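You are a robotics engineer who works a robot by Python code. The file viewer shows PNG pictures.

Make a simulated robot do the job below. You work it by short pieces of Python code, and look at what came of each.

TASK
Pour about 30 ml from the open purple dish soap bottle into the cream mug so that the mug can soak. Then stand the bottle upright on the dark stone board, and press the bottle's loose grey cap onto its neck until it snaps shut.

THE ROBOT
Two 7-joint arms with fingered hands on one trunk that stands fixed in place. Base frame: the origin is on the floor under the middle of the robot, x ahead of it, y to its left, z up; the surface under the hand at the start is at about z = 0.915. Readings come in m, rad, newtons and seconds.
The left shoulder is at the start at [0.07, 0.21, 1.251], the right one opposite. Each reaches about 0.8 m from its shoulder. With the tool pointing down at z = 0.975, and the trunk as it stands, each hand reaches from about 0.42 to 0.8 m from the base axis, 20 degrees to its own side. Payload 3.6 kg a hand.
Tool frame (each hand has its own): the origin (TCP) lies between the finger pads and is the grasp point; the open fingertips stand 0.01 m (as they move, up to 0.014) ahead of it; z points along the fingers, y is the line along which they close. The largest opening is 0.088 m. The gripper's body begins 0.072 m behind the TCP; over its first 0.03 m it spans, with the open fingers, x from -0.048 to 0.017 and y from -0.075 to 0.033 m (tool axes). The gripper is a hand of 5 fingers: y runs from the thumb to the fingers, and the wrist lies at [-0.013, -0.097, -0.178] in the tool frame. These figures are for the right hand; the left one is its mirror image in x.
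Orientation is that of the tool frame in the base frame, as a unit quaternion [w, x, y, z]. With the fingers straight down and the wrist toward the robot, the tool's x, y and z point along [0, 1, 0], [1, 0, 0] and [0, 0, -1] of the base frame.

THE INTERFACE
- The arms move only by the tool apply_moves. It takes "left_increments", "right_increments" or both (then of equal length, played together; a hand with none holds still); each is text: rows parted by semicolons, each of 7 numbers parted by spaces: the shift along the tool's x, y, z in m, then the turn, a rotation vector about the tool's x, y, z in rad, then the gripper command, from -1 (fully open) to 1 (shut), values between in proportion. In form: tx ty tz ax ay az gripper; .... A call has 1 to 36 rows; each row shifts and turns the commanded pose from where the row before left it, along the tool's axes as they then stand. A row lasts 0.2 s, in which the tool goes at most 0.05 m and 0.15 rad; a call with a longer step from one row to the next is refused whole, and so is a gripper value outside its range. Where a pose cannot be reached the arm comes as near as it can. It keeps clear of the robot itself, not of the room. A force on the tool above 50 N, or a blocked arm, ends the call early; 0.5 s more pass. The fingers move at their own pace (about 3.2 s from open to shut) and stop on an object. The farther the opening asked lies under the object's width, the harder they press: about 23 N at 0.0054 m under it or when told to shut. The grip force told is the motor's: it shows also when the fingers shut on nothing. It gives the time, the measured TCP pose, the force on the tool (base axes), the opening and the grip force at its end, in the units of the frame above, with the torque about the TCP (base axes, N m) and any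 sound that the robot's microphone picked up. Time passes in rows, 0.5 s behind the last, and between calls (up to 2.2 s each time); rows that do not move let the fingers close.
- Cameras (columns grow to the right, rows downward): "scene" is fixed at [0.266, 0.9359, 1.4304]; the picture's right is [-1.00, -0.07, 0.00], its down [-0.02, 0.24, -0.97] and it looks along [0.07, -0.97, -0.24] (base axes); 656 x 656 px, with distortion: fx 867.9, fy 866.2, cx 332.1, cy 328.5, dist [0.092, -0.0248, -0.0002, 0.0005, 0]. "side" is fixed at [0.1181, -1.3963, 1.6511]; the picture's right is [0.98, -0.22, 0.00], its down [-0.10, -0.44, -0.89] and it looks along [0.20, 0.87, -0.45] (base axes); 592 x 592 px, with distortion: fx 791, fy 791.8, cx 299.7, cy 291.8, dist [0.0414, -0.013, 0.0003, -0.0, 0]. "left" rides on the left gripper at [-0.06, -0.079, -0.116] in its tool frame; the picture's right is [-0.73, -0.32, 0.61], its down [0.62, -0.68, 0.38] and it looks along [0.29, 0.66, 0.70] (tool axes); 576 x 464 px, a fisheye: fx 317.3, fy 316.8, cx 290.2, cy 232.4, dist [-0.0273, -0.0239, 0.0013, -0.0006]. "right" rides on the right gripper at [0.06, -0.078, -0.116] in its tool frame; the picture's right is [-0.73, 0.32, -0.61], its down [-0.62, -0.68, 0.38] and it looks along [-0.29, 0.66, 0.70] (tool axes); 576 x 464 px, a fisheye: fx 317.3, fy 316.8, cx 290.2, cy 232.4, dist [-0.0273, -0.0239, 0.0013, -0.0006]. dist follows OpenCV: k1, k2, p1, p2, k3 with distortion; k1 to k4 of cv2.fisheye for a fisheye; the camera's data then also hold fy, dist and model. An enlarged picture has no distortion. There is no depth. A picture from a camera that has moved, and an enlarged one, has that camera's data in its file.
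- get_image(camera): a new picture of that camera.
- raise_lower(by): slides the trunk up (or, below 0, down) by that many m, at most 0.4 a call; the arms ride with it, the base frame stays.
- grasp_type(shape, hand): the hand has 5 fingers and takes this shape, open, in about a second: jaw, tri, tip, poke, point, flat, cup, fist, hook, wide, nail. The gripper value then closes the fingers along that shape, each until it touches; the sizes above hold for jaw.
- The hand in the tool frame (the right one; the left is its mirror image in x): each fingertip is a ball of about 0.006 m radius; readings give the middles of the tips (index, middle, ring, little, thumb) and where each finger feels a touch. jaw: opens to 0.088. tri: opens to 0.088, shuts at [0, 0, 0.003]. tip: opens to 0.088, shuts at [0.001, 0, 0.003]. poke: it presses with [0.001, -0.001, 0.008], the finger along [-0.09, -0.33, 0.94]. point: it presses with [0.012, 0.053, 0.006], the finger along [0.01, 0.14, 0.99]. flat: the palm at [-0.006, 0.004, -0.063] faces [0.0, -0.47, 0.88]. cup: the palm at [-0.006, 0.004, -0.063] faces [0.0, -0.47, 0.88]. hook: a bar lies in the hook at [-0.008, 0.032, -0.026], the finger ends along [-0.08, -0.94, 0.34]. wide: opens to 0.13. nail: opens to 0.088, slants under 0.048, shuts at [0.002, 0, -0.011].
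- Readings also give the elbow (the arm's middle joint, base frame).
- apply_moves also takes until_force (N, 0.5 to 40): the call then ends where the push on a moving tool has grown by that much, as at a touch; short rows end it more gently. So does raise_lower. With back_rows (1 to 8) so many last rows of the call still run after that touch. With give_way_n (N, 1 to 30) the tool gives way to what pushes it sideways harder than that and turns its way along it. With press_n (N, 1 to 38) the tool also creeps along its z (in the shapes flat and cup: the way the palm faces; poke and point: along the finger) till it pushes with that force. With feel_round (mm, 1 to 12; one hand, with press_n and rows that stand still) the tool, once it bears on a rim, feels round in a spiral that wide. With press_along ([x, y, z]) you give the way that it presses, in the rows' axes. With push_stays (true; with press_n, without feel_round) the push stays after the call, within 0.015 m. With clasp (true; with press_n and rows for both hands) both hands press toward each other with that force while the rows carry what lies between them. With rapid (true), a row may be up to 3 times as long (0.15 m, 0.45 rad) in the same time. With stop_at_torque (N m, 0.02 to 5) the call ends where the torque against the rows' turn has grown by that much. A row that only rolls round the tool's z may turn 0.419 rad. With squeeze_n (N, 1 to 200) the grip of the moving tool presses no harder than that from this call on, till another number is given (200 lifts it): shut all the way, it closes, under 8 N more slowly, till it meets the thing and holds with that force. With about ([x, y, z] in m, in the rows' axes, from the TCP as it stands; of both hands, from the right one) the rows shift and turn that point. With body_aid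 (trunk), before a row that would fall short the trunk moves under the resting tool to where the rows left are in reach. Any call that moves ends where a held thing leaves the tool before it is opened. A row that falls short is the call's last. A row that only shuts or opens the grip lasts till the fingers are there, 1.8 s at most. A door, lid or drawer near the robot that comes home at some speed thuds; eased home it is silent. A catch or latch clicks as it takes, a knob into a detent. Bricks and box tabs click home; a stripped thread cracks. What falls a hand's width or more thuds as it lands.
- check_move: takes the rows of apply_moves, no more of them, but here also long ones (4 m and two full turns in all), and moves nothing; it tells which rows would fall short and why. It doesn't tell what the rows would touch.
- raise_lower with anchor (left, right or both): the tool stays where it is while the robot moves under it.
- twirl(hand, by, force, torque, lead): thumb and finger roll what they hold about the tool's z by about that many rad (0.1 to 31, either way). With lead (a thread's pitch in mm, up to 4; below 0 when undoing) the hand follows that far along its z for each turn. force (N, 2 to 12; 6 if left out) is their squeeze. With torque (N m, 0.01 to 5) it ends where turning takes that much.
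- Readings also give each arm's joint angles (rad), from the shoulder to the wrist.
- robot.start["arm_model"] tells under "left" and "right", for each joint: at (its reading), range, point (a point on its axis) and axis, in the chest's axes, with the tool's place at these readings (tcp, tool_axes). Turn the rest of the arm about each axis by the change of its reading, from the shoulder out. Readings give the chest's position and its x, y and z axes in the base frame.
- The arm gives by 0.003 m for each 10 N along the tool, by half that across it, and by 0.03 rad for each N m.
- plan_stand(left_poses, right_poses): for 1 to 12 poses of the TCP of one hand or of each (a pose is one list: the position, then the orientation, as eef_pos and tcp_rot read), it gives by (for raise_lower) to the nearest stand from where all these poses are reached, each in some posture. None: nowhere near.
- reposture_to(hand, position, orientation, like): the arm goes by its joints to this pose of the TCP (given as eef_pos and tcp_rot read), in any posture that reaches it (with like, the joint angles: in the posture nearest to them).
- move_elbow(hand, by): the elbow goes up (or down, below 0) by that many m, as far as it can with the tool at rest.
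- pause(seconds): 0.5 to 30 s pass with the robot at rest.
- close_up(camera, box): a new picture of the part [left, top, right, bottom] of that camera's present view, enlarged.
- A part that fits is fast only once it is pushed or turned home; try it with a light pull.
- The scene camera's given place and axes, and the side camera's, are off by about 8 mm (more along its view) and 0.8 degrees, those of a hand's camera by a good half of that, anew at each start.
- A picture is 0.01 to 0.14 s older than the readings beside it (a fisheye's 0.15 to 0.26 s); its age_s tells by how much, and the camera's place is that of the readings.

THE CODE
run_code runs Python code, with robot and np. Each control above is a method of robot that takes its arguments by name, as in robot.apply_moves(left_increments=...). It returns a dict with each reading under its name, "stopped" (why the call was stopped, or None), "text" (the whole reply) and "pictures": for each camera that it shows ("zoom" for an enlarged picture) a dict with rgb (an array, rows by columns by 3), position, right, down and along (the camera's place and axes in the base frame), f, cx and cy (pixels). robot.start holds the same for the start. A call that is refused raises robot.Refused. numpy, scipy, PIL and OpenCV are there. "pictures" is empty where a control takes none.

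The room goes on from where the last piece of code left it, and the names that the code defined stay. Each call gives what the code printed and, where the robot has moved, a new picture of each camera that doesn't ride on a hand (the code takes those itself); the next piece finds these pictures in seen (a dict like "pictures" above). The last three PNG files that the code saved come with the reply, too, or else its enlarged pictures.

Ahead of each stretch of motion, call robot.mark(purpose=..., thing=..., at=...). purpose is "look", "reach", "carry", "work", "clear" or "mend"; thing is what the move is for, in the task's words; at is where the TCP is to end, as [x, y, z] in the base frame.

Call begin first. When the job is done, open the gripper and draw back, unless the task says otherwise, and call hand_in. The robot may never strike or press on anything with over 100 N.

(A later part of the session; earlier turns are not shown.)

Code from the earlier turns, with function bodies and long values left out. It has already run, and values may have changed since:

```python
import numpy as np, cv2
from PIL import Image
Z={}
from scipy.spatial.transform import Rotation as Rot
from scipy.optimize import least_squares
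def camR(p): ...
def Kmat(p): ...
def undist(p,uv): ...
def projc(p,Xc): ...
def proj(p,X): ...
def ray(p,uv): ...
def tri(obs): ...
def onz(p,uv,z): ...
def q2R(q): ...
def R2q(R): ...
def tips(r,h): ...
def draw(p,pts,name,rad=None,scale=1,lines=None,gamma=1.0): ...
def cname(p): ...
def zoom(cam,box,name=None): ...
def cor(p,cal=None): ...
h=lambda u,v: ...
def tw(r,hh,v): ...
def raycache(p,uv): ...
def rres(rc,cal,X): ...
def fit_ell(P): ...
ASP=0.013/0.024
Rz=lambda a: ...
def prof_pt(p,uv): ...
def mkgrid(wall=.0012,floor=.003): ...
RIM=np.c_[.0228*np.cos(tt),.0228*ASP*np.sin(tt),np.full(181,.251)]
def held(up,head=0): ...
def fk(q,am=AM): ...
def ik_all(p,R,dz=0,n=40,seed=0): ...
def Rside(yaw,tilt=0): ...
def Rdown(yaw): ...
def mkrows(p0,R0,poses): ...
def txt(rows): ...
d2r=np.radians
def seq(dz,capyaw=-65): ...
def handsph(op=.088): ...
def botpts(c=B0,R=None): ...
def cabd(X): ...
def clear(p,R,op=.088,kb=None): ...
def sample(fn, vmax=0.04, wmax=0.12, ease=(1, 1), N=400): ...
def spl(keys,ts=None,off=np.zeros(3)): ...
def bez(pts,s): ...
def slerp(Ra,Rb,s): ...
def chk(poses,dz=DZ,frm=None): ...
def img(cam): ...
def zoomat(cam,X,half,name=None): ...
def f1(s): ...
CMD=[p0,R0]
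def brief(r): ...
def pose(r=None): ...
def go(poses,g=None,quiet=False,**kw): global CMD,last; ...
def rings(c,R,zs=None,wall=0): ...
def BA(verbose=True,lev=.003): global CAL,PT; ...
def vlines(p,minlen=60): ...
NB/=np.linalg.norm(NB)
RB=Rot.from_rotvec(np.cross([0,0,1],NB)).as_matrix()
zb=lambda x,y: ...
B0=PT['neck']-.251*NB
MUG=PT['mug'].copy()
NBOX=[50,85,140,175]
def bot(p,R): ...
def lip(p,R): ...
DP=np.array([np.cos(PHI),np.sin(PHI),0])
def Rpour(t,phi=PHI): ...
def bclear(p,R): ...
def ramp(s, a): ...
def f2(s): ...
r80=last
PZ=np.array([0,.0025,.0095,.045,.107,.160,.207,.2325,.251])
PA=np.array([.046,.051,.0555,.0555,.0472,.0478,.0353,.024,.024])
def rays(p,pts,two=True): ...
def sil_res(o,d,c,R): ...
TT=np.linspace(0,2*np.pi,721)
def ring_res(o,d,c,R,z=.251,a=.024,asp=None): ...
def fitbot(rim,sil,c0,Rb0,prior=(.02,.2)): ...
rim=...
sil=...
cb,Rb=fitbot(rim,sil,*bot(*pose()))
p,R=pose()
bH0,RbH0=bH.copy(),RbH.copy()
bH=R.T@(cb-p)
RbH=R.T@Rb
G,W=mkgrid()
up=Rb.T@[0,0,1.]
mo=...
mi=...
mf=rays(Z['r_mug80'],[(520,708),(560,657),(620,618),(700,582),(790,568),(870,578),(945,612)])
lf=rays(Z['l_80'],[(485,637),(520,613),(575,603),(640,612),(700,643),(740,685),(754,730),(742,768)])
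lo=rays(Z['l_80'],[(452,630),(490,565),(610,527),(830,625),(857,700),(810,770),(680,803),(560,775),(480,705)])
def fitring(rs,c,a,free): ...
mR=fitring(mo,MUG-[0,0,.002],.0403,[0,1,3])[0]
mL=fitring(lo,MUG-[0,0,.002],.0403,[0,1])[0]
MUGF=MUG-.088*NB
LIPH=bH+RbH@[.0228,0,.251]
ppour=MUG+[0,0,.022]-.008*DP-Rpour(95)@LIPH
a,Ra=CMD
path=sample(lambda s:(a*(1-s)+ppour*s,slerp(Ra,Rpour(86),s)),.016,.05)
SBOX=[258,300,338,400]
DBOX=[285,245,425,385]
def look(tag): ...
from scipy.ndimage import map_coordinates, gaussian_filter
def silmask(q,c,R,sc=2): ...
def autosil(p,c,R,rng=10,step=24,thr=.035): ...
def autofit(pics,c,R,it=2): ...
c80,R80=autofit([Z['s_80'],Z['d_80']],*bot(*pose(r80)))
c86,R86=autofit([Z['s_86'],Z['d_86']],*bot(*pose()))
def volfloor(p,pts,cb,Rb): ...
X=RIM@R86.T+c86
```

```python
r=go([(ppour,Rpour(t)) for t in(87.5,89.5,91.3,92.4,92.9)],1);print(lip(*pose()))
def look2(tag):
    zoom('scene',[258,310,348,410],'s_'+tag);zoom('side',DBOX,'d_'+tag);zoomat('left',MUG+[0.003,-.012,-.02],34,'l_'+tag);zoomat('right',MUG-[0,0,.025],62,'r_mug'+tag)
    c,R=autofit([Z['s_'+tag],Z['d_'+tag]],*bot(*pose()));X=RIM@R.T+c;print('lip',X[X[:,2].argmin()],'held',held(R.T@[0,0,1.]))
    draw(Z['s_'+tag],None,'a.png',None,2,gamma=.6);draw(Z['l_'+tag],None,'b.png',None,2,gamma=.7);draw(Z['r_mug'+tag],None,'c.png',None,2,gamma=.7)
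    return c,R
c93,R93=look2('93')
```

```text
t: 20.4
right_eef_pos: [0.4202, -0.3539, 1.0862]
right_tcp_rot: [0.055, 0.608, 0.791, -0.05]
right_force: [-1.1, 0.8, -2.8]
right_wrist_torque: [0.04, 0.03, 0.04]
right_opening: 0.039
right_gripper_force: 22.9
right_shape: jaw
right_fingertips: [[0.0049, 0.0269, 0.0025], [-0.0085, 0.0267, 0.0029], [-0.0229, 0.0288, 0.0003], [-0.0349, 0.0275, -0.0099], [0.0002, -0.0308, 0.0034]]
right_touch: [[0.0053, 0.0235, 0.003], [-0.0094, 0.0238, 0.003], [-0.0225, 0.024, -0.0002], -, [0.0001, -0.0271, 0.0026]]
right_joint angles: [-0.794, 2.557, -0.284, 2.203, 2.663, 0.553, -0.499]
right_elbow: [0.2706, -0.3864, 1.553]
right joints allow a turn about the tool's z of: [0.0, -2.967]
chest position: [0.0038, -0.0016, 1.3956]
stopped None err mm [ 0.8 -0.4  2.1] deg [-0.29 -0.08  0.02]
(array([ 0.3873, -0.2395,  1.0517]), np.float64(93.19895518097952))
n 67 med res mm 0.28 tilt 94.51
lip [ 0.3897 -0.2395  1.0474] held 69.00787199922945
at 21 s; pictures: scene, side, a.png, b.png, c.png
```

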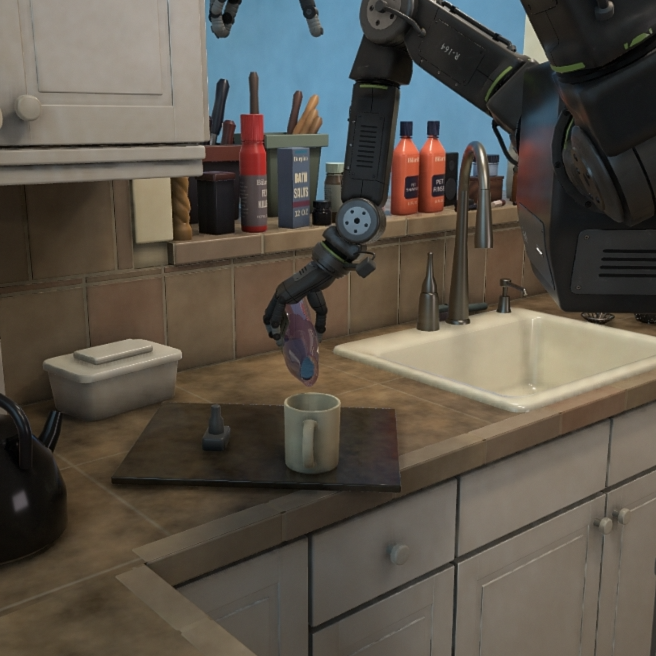

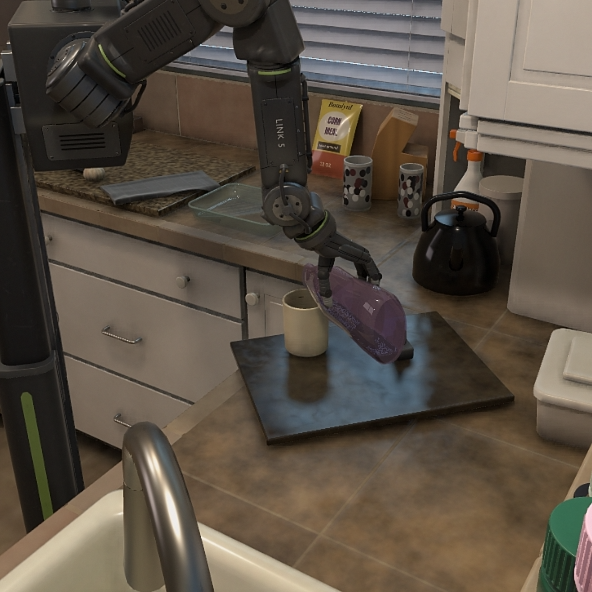

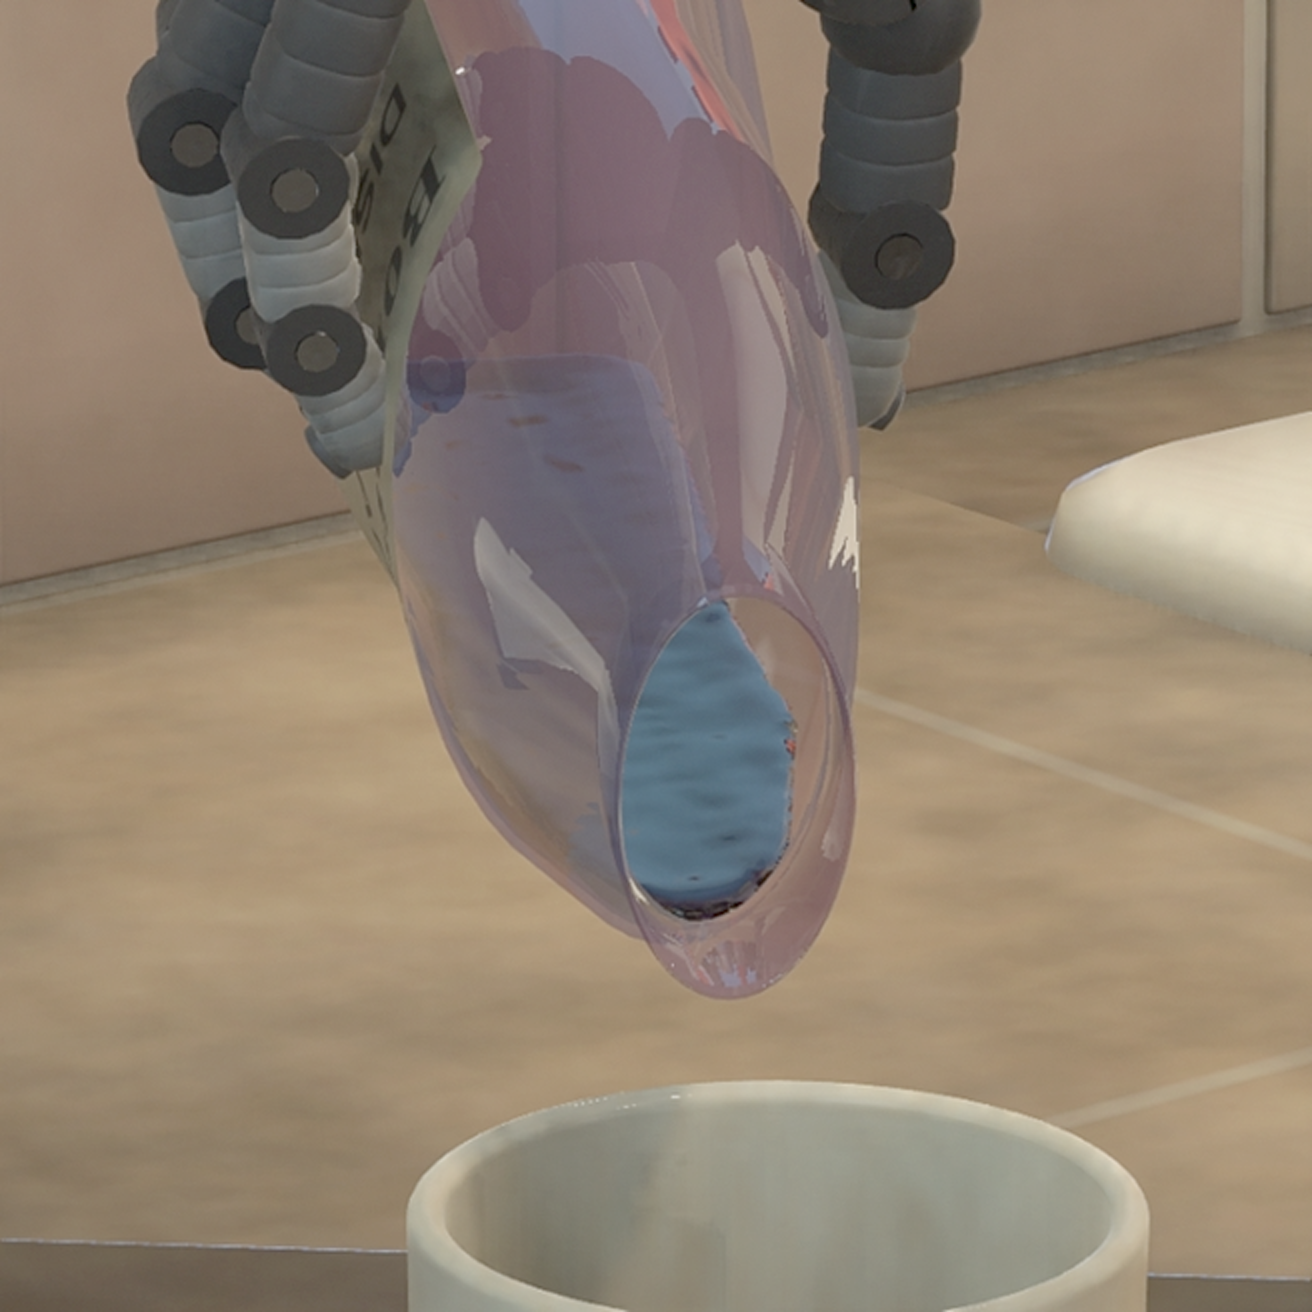

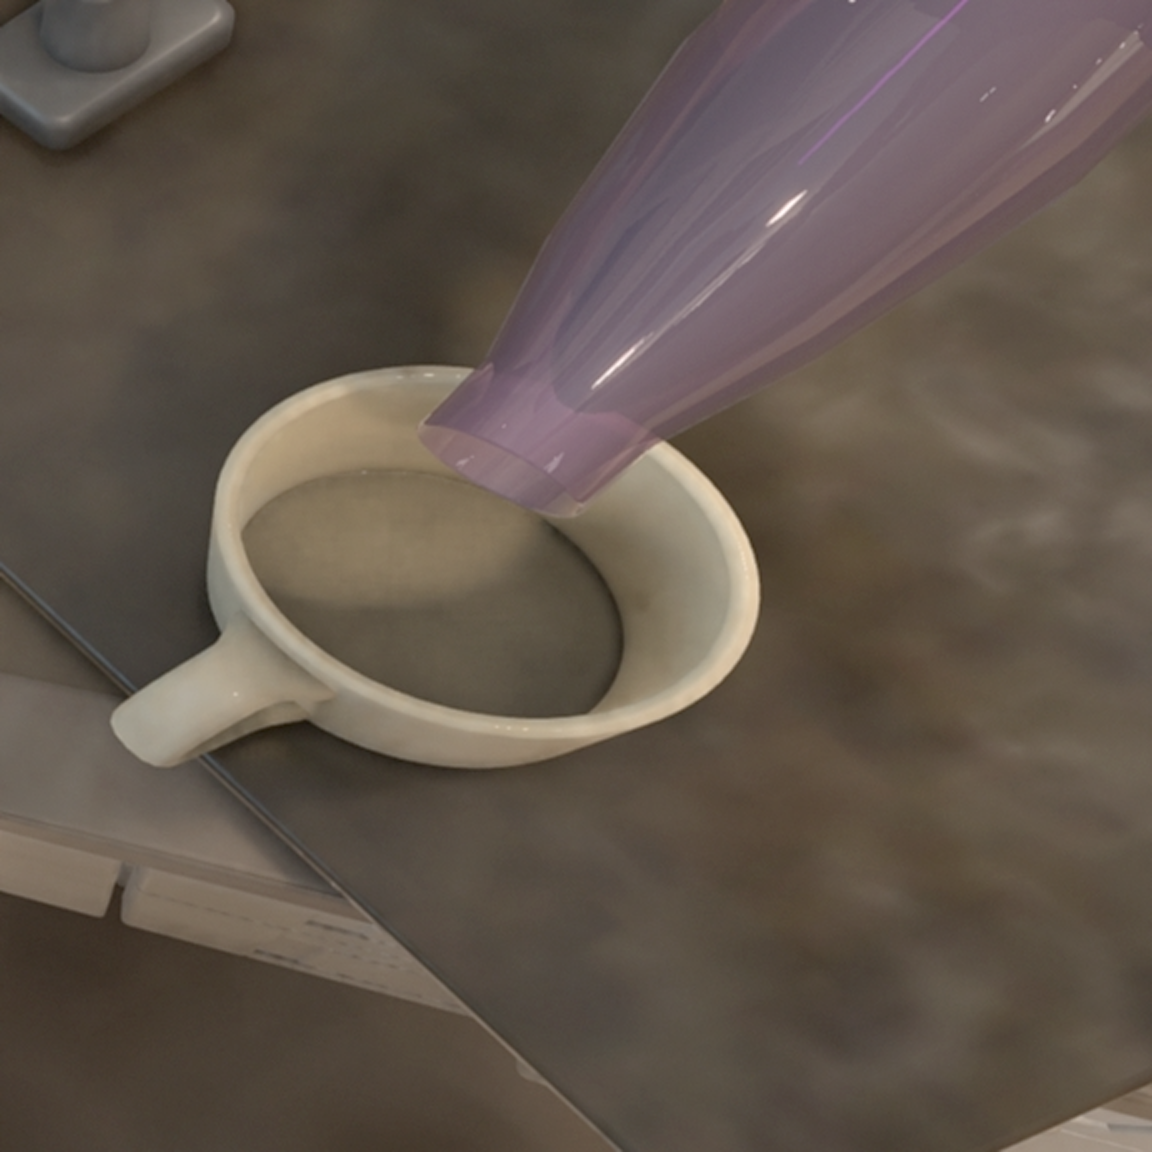

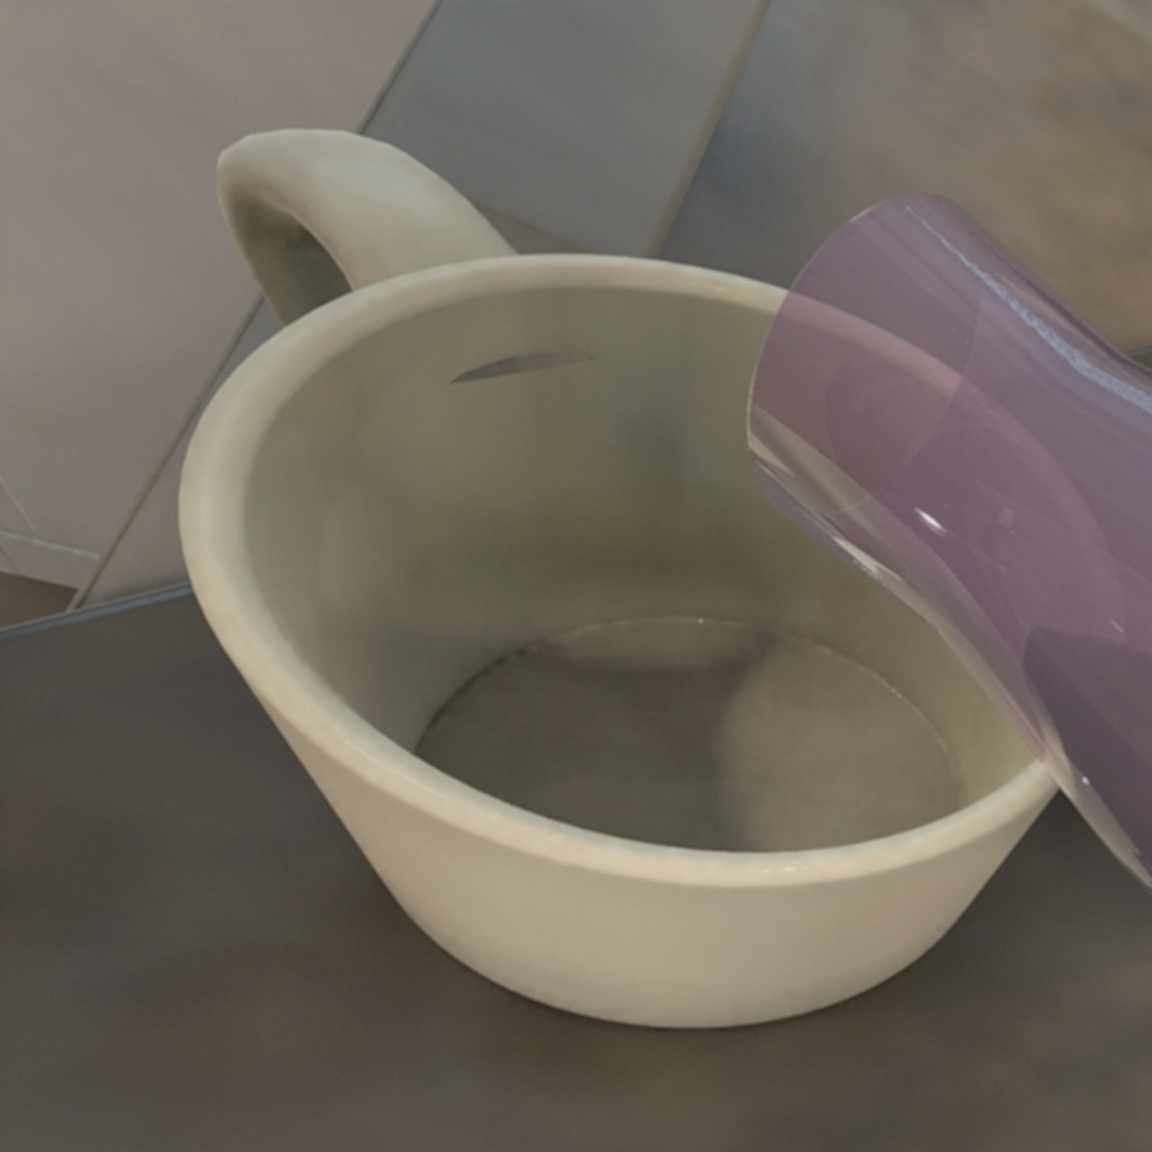

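```python
volfloor(Z['s_93'],[(500,358)],c93,R93)
def wallhit(p,a,c,R,far=True,wall=.0012):
    o,d=ray(cor(p),h(*a));t0=(c+R[:,2]*.125-o)@d;t=t0+np.linspace(-.15,.15,3001);Xw=o+t[:,None]*d;X=(Xw-c)@R
    ins=np.where((np.hypot(X[:,0],X[:,1]/ASP)<np.interp(X[:,2],PZ,PA)-wall)&(X[:,2]>.003)&(X[:,2]<.251))[0];i=ins[-1 if far else 0];return Xw[i],X[i]
print(wallhit(Z['r_mug93'],(1030,630),c93,R93),wallhit(Z['s_93'],(792,725),c93,R93),wallhit(Z['s_93'],(715,905),c93,R93))
c93b,R93b=look2('93b')
Image.fromarray(np.hstack([draw(Z['d_93'],None,None,gamma=.6),draw(Z['d_93b'],None,None,gamma=.6)])).resize((1776,888),Image.BICUBIC).save('b.png')
```

```text
[ 0.4473 -0.4812  1.0516] [0.038  0.0038 0.003 ] 101.4 lip z 1.0473911760175356
(array([ 0.3946, -0.2566,  1.0489]), array([ 0.0227, -0.0006,  0.2332])) (array([ 0.3939, -0.335 ,  1.0476]), array([0.0297, 0.0194, 0.1577])) (array([ 0.3981, -0.2921,  1.0391]), array([0.0352, 0.0049, 0.1987]))
n 67 med res mm 0.34 tilt 94.66
lip [ 0.3886 -0.2391  1.0466] held 64.49516846699747
at 24 s; pictures: a.png, c.png, b.png
```

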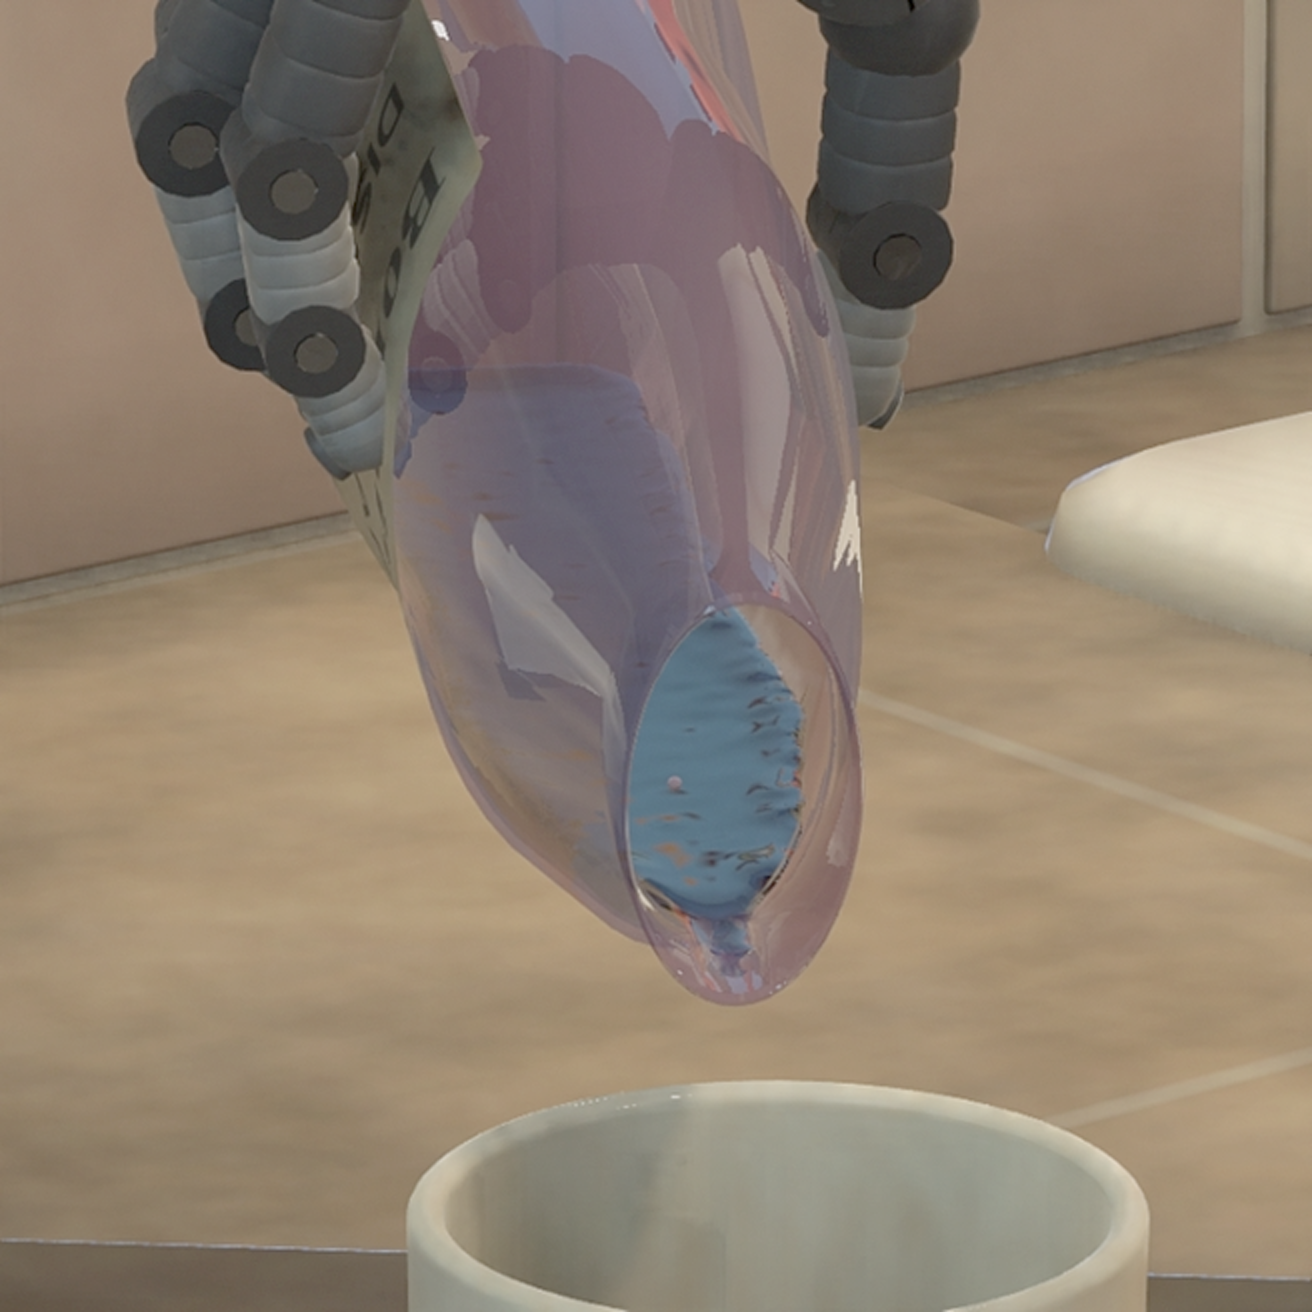

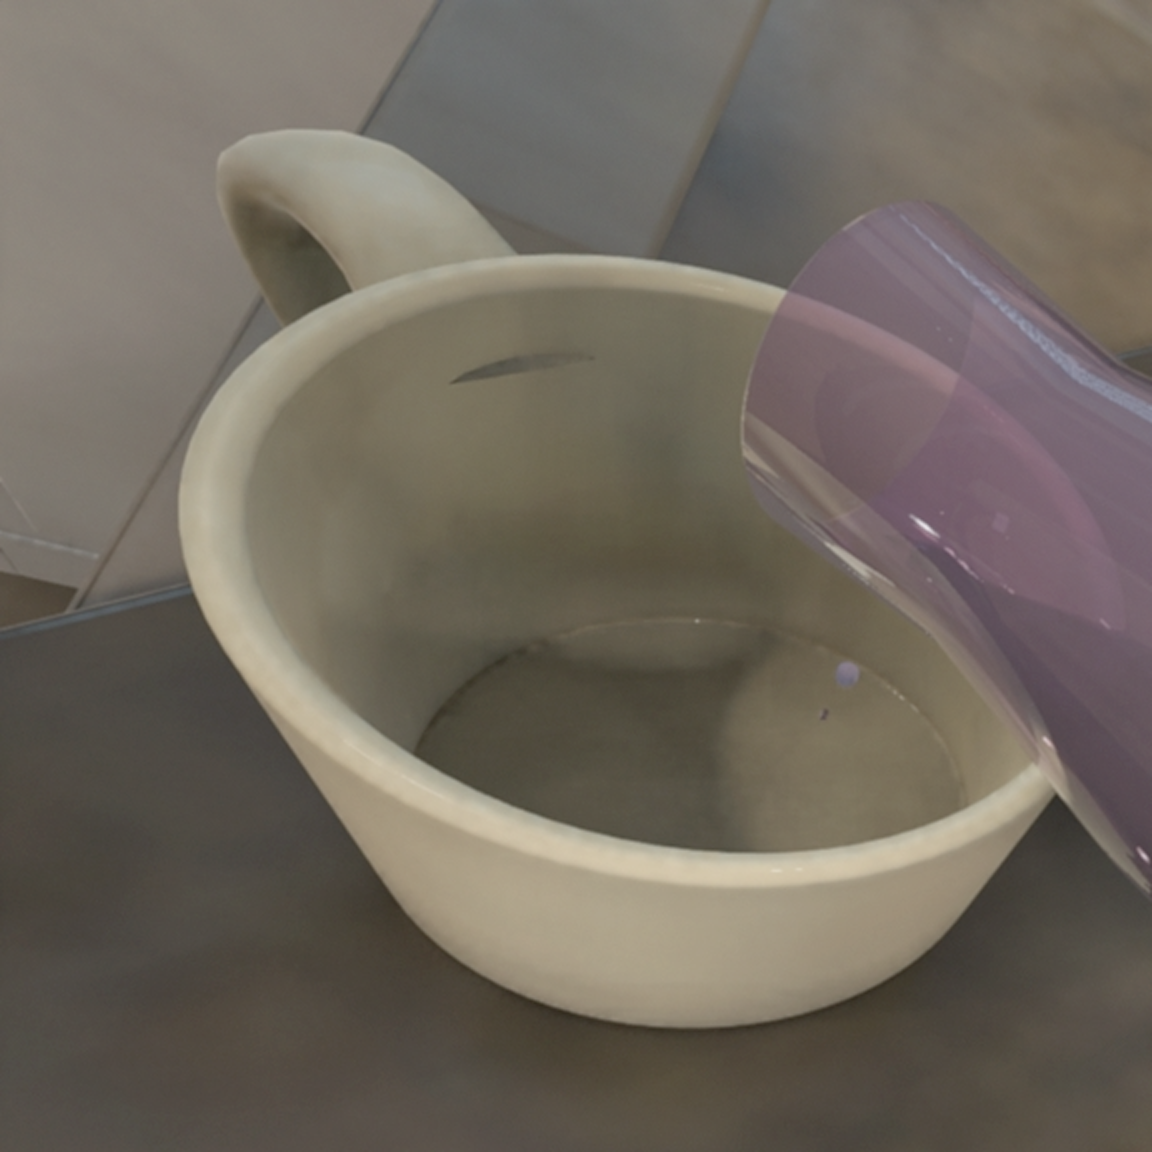

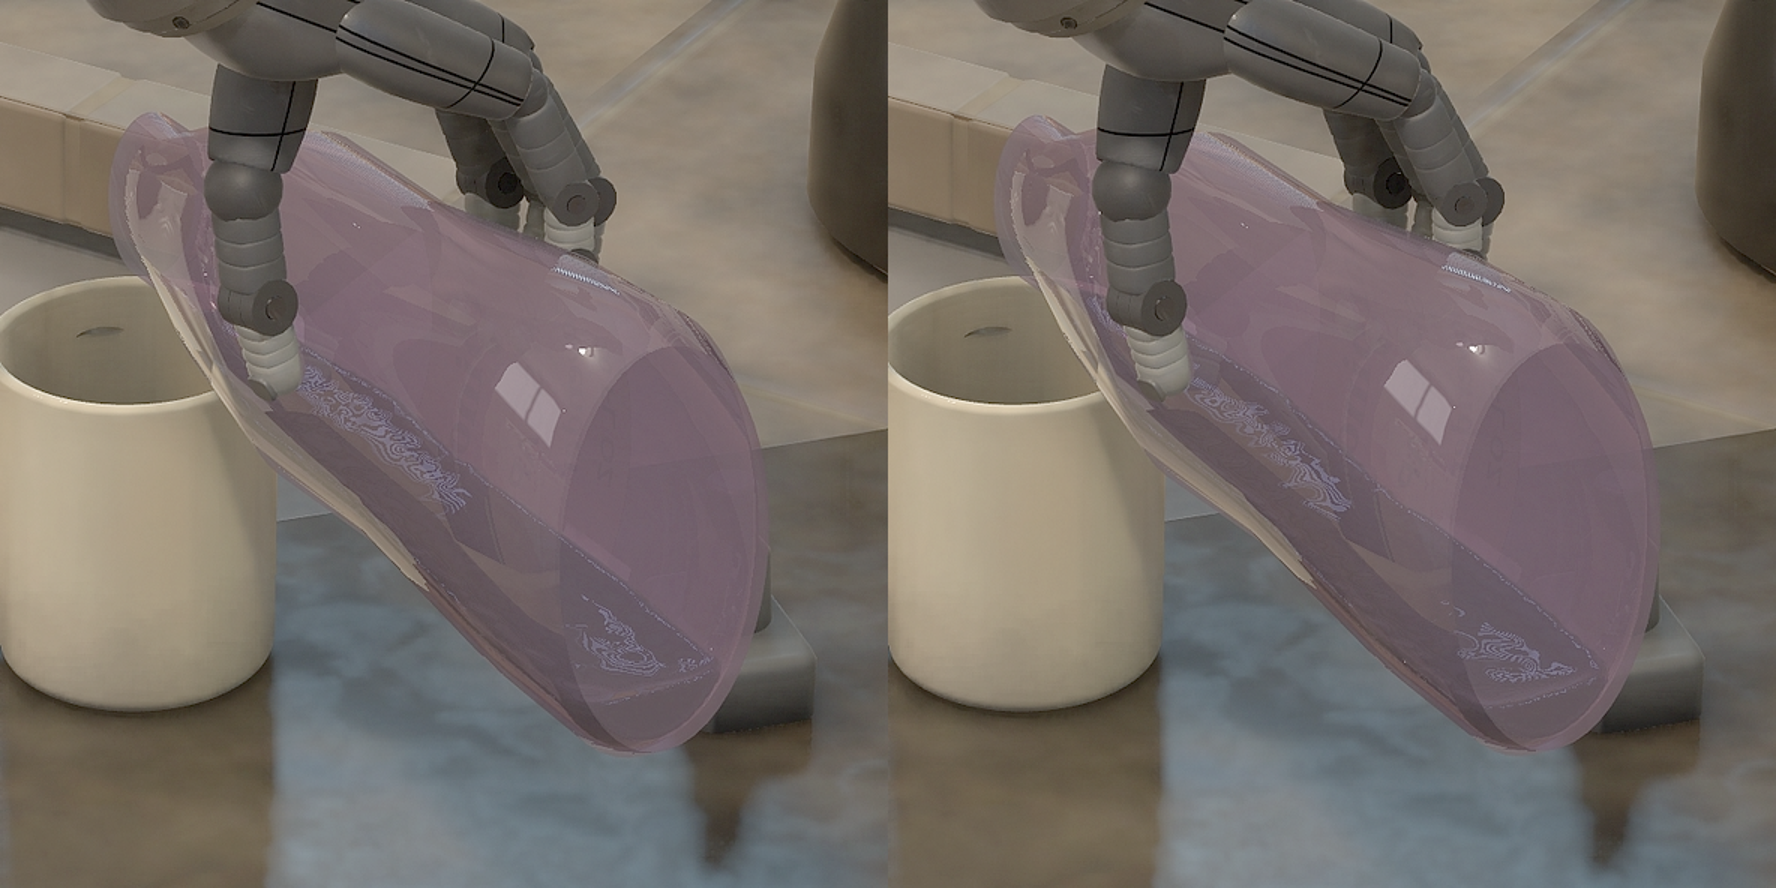

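```python
print([(float(t),round(held(Rot.from_rotvec([0,d2r(t),0]).as_matrix().T@[0,0,1.],.0034))) for t in np.arange(94,99.1,.5)])
r=go([(ppour,Rpour(t)) for t in(93.2,93.55,93.9)],1);print(lip(*pose()))
r=robot.pause(seconds=1.5);print(r['right_force'],r['right_wrist_torque'])
c94,R94=look2('94')
```

```text
[(94.0, 108), (94.5, 96), (95.0, 83), (95.5, 78), (96.0, 66), (96.5, 56), (97.0, 50), (97.5, 41), (98.0, 34), (98.5, 29), (99.0, 23)]
t: 27.7
right_eef_pos: [0.4207, -0.3557, 1.0846]
right_tcp_rot: [0.062, 0.607, 0.79, -0.054]
right_force: [-0.4, -0.1, -1.5]
right_wrist_torque: [0.07, 0.03, 0.0]
right_opening: 0.039
right_gripper_force: 23.5
right_shape: jaw
right_fingertips: [[0.0049, 0.0269, 0.0025], [-0.0085, 0.0267, 0.0029], [-0.0233, 0.0268, 0.0005], [-0.0356, 0.0253, -0.0103], [0.0002, -0.0308, 0.0034]]
right_touch: [[0.0057, 0.0238, 0.0026], [-0.0083, 0.0232, 0.0033], [-0.0225, 0.0235, 0.0], [-0.0346, 0.0221, -0.009], [0.0001, -0.0276, 0.0016]]
right_joint angles: [-0.787, 2.524, -0.269, 2.211, 2.733, 0.557, -0.599]
right_elbow: [0.2636, -0.3924, 1.547]
right joints allow a turn about the tool's z of: [0.0, -2.967]
chest position: [0.0037, -0.0017, 1.3955]
stopped None err mm [ 1.3 -2.2  0.5] deg [-0.18 -0.18  0.06]
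(array([ 0.388 , -0.2418,  1.0482]), np.float64(94.12411103218568))
[-0.4, 0.1, -1.2] [0.01, -0.01, 0.0]
n 77 med res mm 0.24 tilt 96.18
lip [ 0.3895 -0.2398  1.0424] held 37.610279445036426
at 30 s; pictures: scene, side, a.png, b.png, c.png
```

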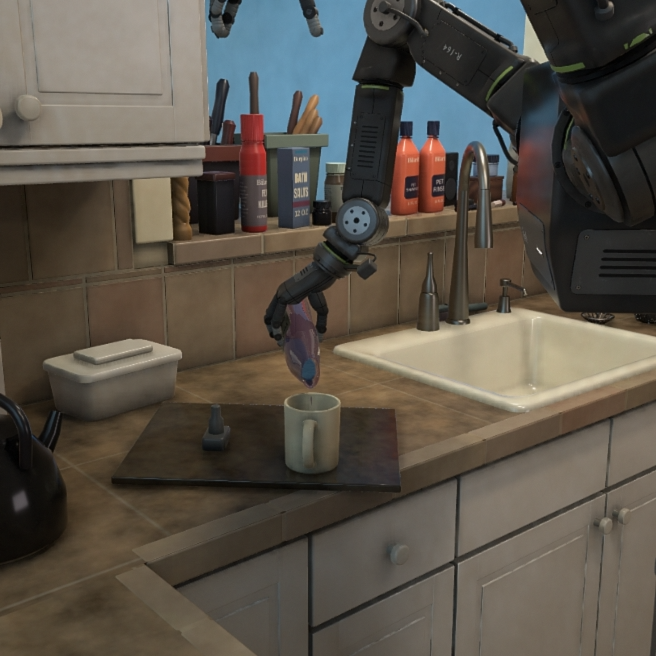

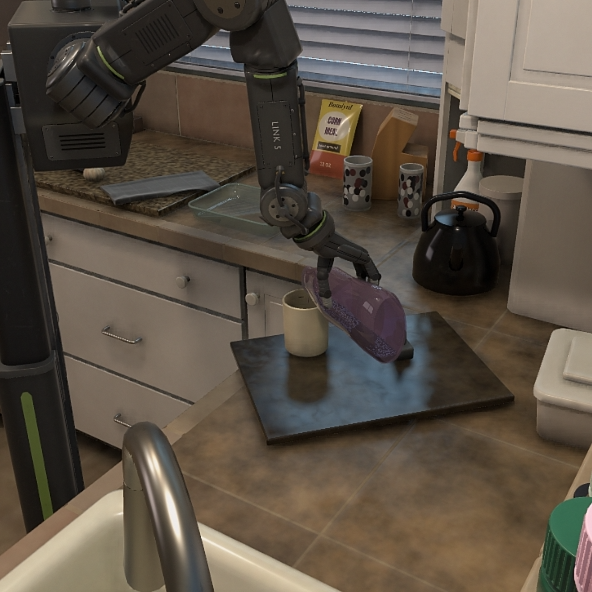

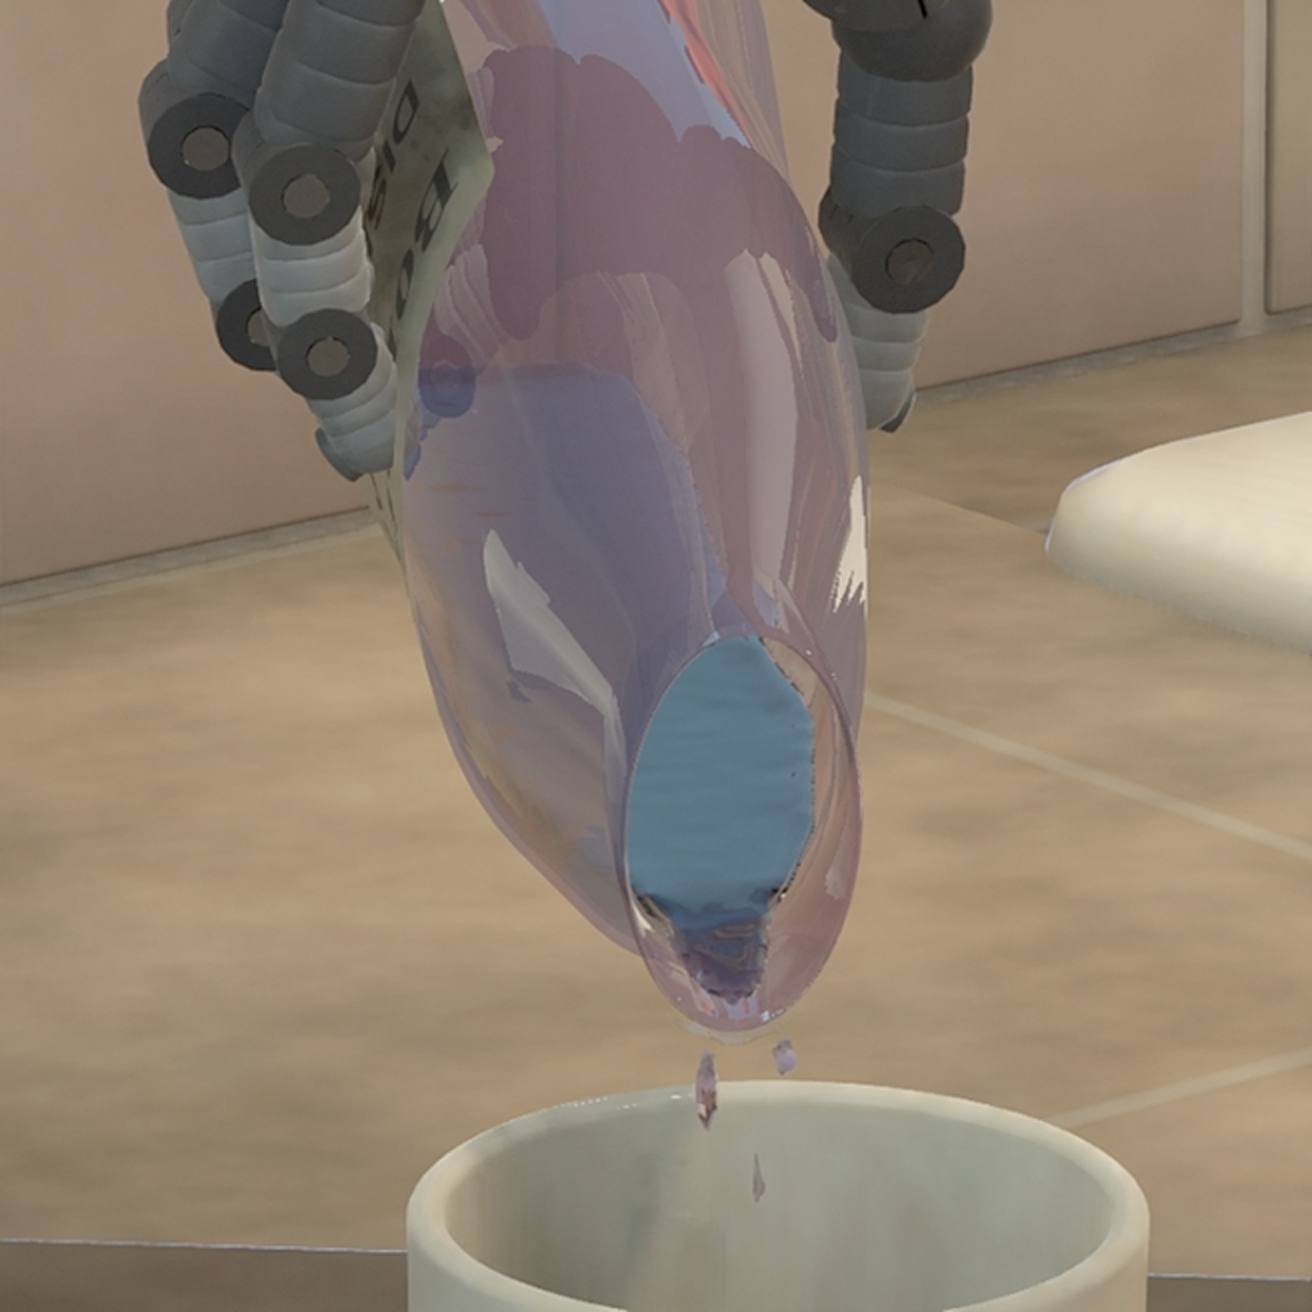

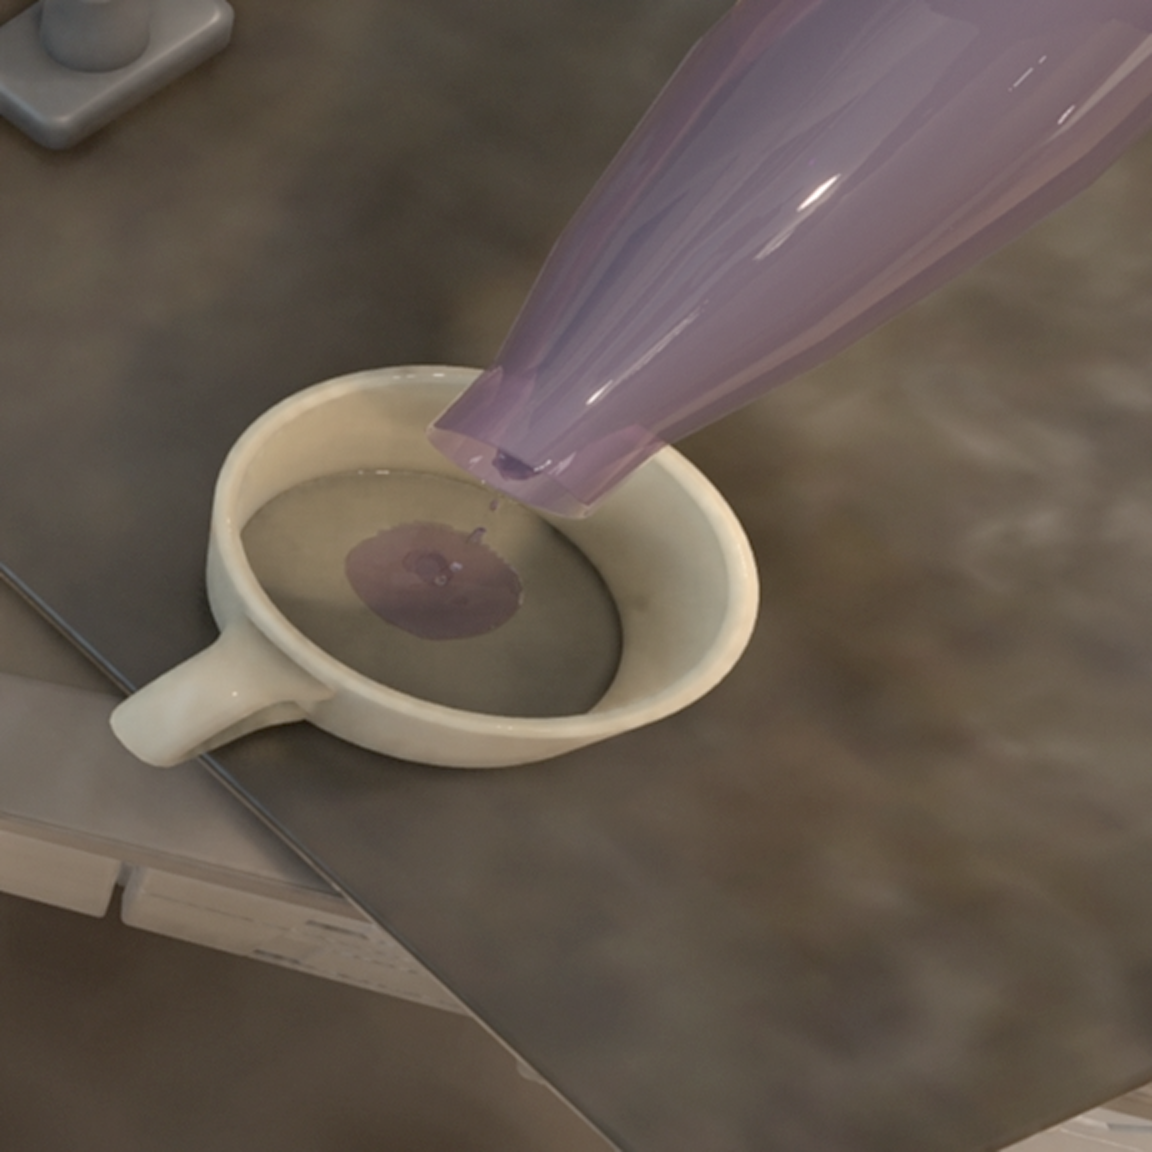

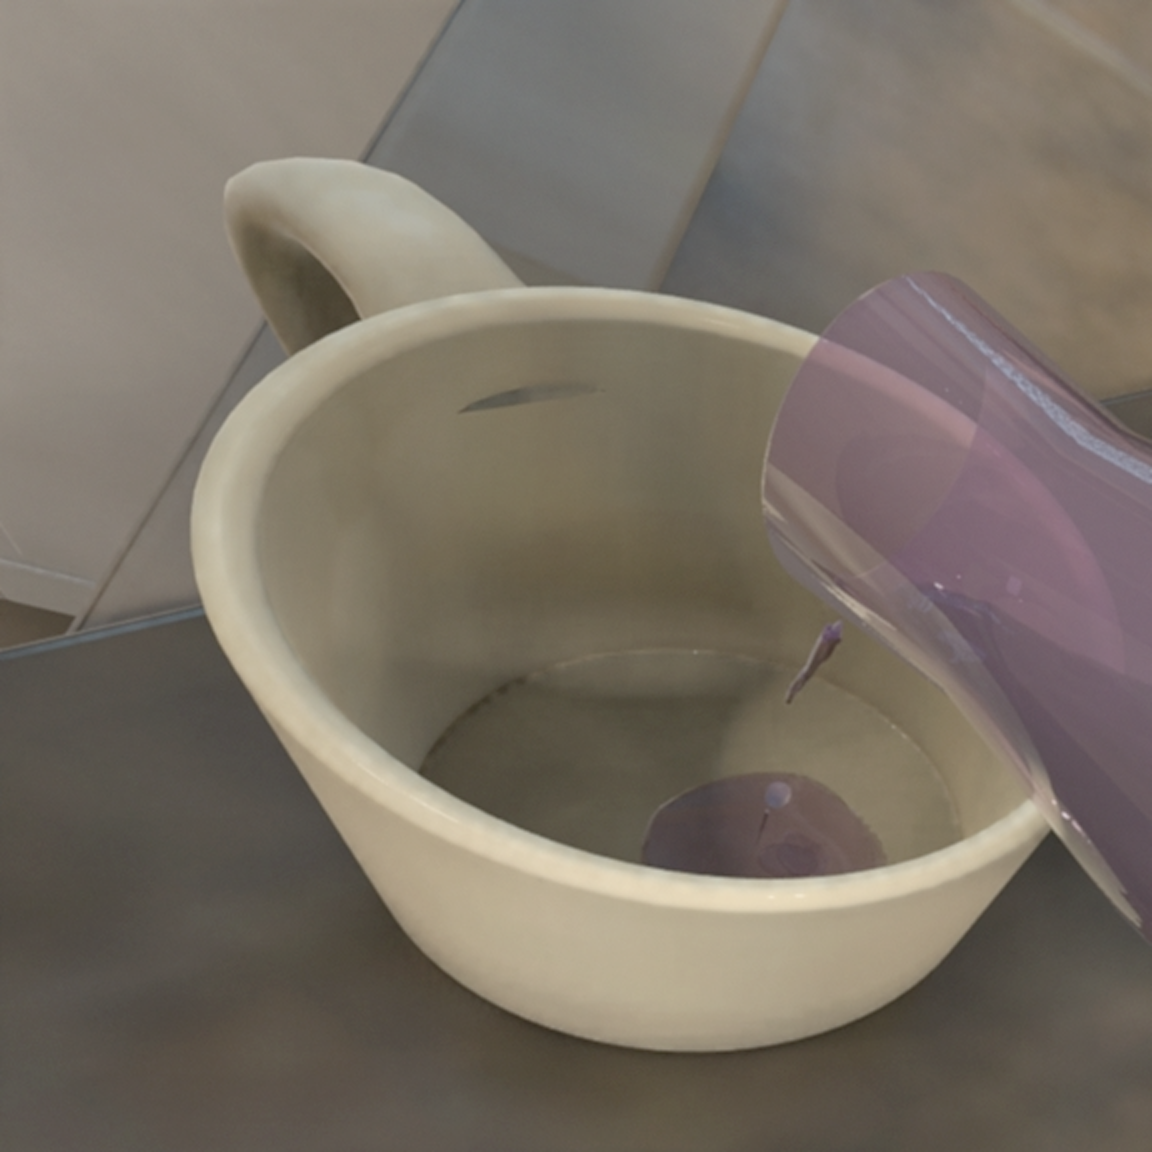

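```python
mo=rays(Z['r_mug93'],[(179,510),(200,420),(280,332),(400,275),(580,253),(760,283),(205,615),(270,712),(380,790),(530,853),(740,887),(900,871),(1010,825)])
mi=rays(Z['r_mug93'],[(246,510),(270,425),(350,345),(460,297),(600,286),(760,313),(275,620),(350,703),(480,793),(620,838),(760,852),(900,833),(1000,790)])
mf=rays(Z['r_mug93'],[(420,742),(445,705),(490,668),(560,634),(640,619),(700,619),(780,631),(850,660),(900,692),(940,740),(962,795)])
lf=rays(Z['l_94'],[(247,522),(290,488),(370,471),(450,477),(560,530),(605,585),(623,640),(612,685),(590,712)])
lo=rays(Z['l_94'],[(213,520),(240,440),(320,383),(420,364),(700,470),(745,535),(760,595),(735,670),(650,724),(520,739),(400,715),(290,660),(230,590)])
mR=fitring(mo,MUG-[0,0,.002],.0402,[0,1,2]);mL=fitring(lo,MUG-[0,0,.002],.0402,[0,1,3]);print(mR,mL,fitring(mi,mR[0][:3],.036,[2,3]));mR=mR[0];mL=mL[0]
for nm,rs,m in(('R',mf,mR),('L',lf,mL)):
    so=least_squares(lambda x:[ring_res(o,d,m[:3],RB,x[0],x[1],1)*1000 for o,d in rs],[-.085,.035],x_scale=.001);print(nm,so.x,np.round(so.fun,2))
so=least_squares(lambda x:[ring_res(o,d,m[:3],RB,x[0],x[1],1)*1000 for rs,m in((mf,mR),(lf,mL)) for o,d in rs],[-.085,.035],x_scale=.001);print(so.x,np.round(so.fun,2))
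volfloor(Z['s_93b'],[(500,367)],c93b,R93b);volfloor(Z['s_94'],[(500,366)],c94,R94)
pp0=ppour.copy();ppour=pp0+[-.002,.002,.003]
r=go([(pp0+(ppour-pp0)*s,Rpour(93.9+2*s)) for s in(.2,.5,.8,1)],1);print(lip(*pose()))
r=robot.pause(seconds=1.0);print(r['t'],r['right_force'],r['right_wrist_torque'])
c96,R96=look2('96')
```

```text
(array([ 0.3848, -0.2308,  1.0221,  0.0402]), np.float64(0.43)) (array([ 0.3845, -0.232 ,  1.0219,  0.0406]), np.float64(0.91)) (array([ 0.3848, -0.2308,  1.0223,  0.0361]), np.float64(0.37))
R [-0.0858  0.0335] [-0.34 -0.25 -0.06 -0.2  -0.08  0.04 -0.13  0.21  0.05  0.42  0.35]
L [-0.0851  0.0341] [-0.25 -0.27  0.2  -0.35 -0.16  0.46  0.17  0.12  0.07]
[-0.0875  0.0343] [ 0.09  0.06  0.12 -0.15 -0.12 -0.02 -0.2   0.19  0.12  0.64  0.77 -0.18 -0.39 -0.1  -0.74 -0.55  0.16  0.02  0.11  0.18]
[ 0.4472 -0.4807  1.0506] [0.039  0.0052 0.003 ] 97.8 lip z 1.0466080557349289
[ 0.4473 -0.4816  1.0505] [0.0415 0.003  0.003 ] 102.7 lip z 1.0424092298171954
t: 32.2
right_eef_pos: [0.4178, -0.3529, 1.0882]
right_tcp_rot: [0.075, 0.607, 0.788, -0.064]
right_force: [0.3, -0.3, -1.9]
right_wrist_torque: [0.02, 0.0, -0.01]
right_opening: 0.0387
right_gripper_force: 23.0
right_shape: jaw
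right_fingertips: [[0.0049, 0.0269, 0.0025], [-0.0085, 0.0267, 0.0029], [-0.0233, 0.0268, 0.0005], [-0.036, 0.0257, -0.01], [0.0002, -0.0308, 0.0034]]
right_touch: [[0.0054, 0.0234, 0.0041], [-0.0095, 0.0234, 0.0036], [-0.0227, 0.024, 0.0001], [-0.0359, 0.0237, -0.0091], [-0.0005, -0.0271, 0.0023]]
right_joint angles: [-0.773, 2.515, -0.253, 2.243, 2.826, 0.585, -0.71]
right_elbow: [0.2616, -0.3956, 1.5489]
right joints allow a turn about the tool's z of: [0.0, -3.142]
chest position: [0.004, -0.0013, 1.3961]
stopped None err mm [ 0.4 -1.4  1.1] deg [-0.08 -0.16 -0.07]
(array([ 0.3857, -0.2402,  1.0479]), np.float64(96.0137393372103))
33.2 [0.6, 0.6, -0.7] [0.0, 0.01, 0.0]
n 80 med res mm 0.28 tilt 97.98
lip [ 0.3865 -0.2395  1.0429] held 16.697517212163795
at 33 s; pictures: scene, side, a.png, b.png, c.png
```

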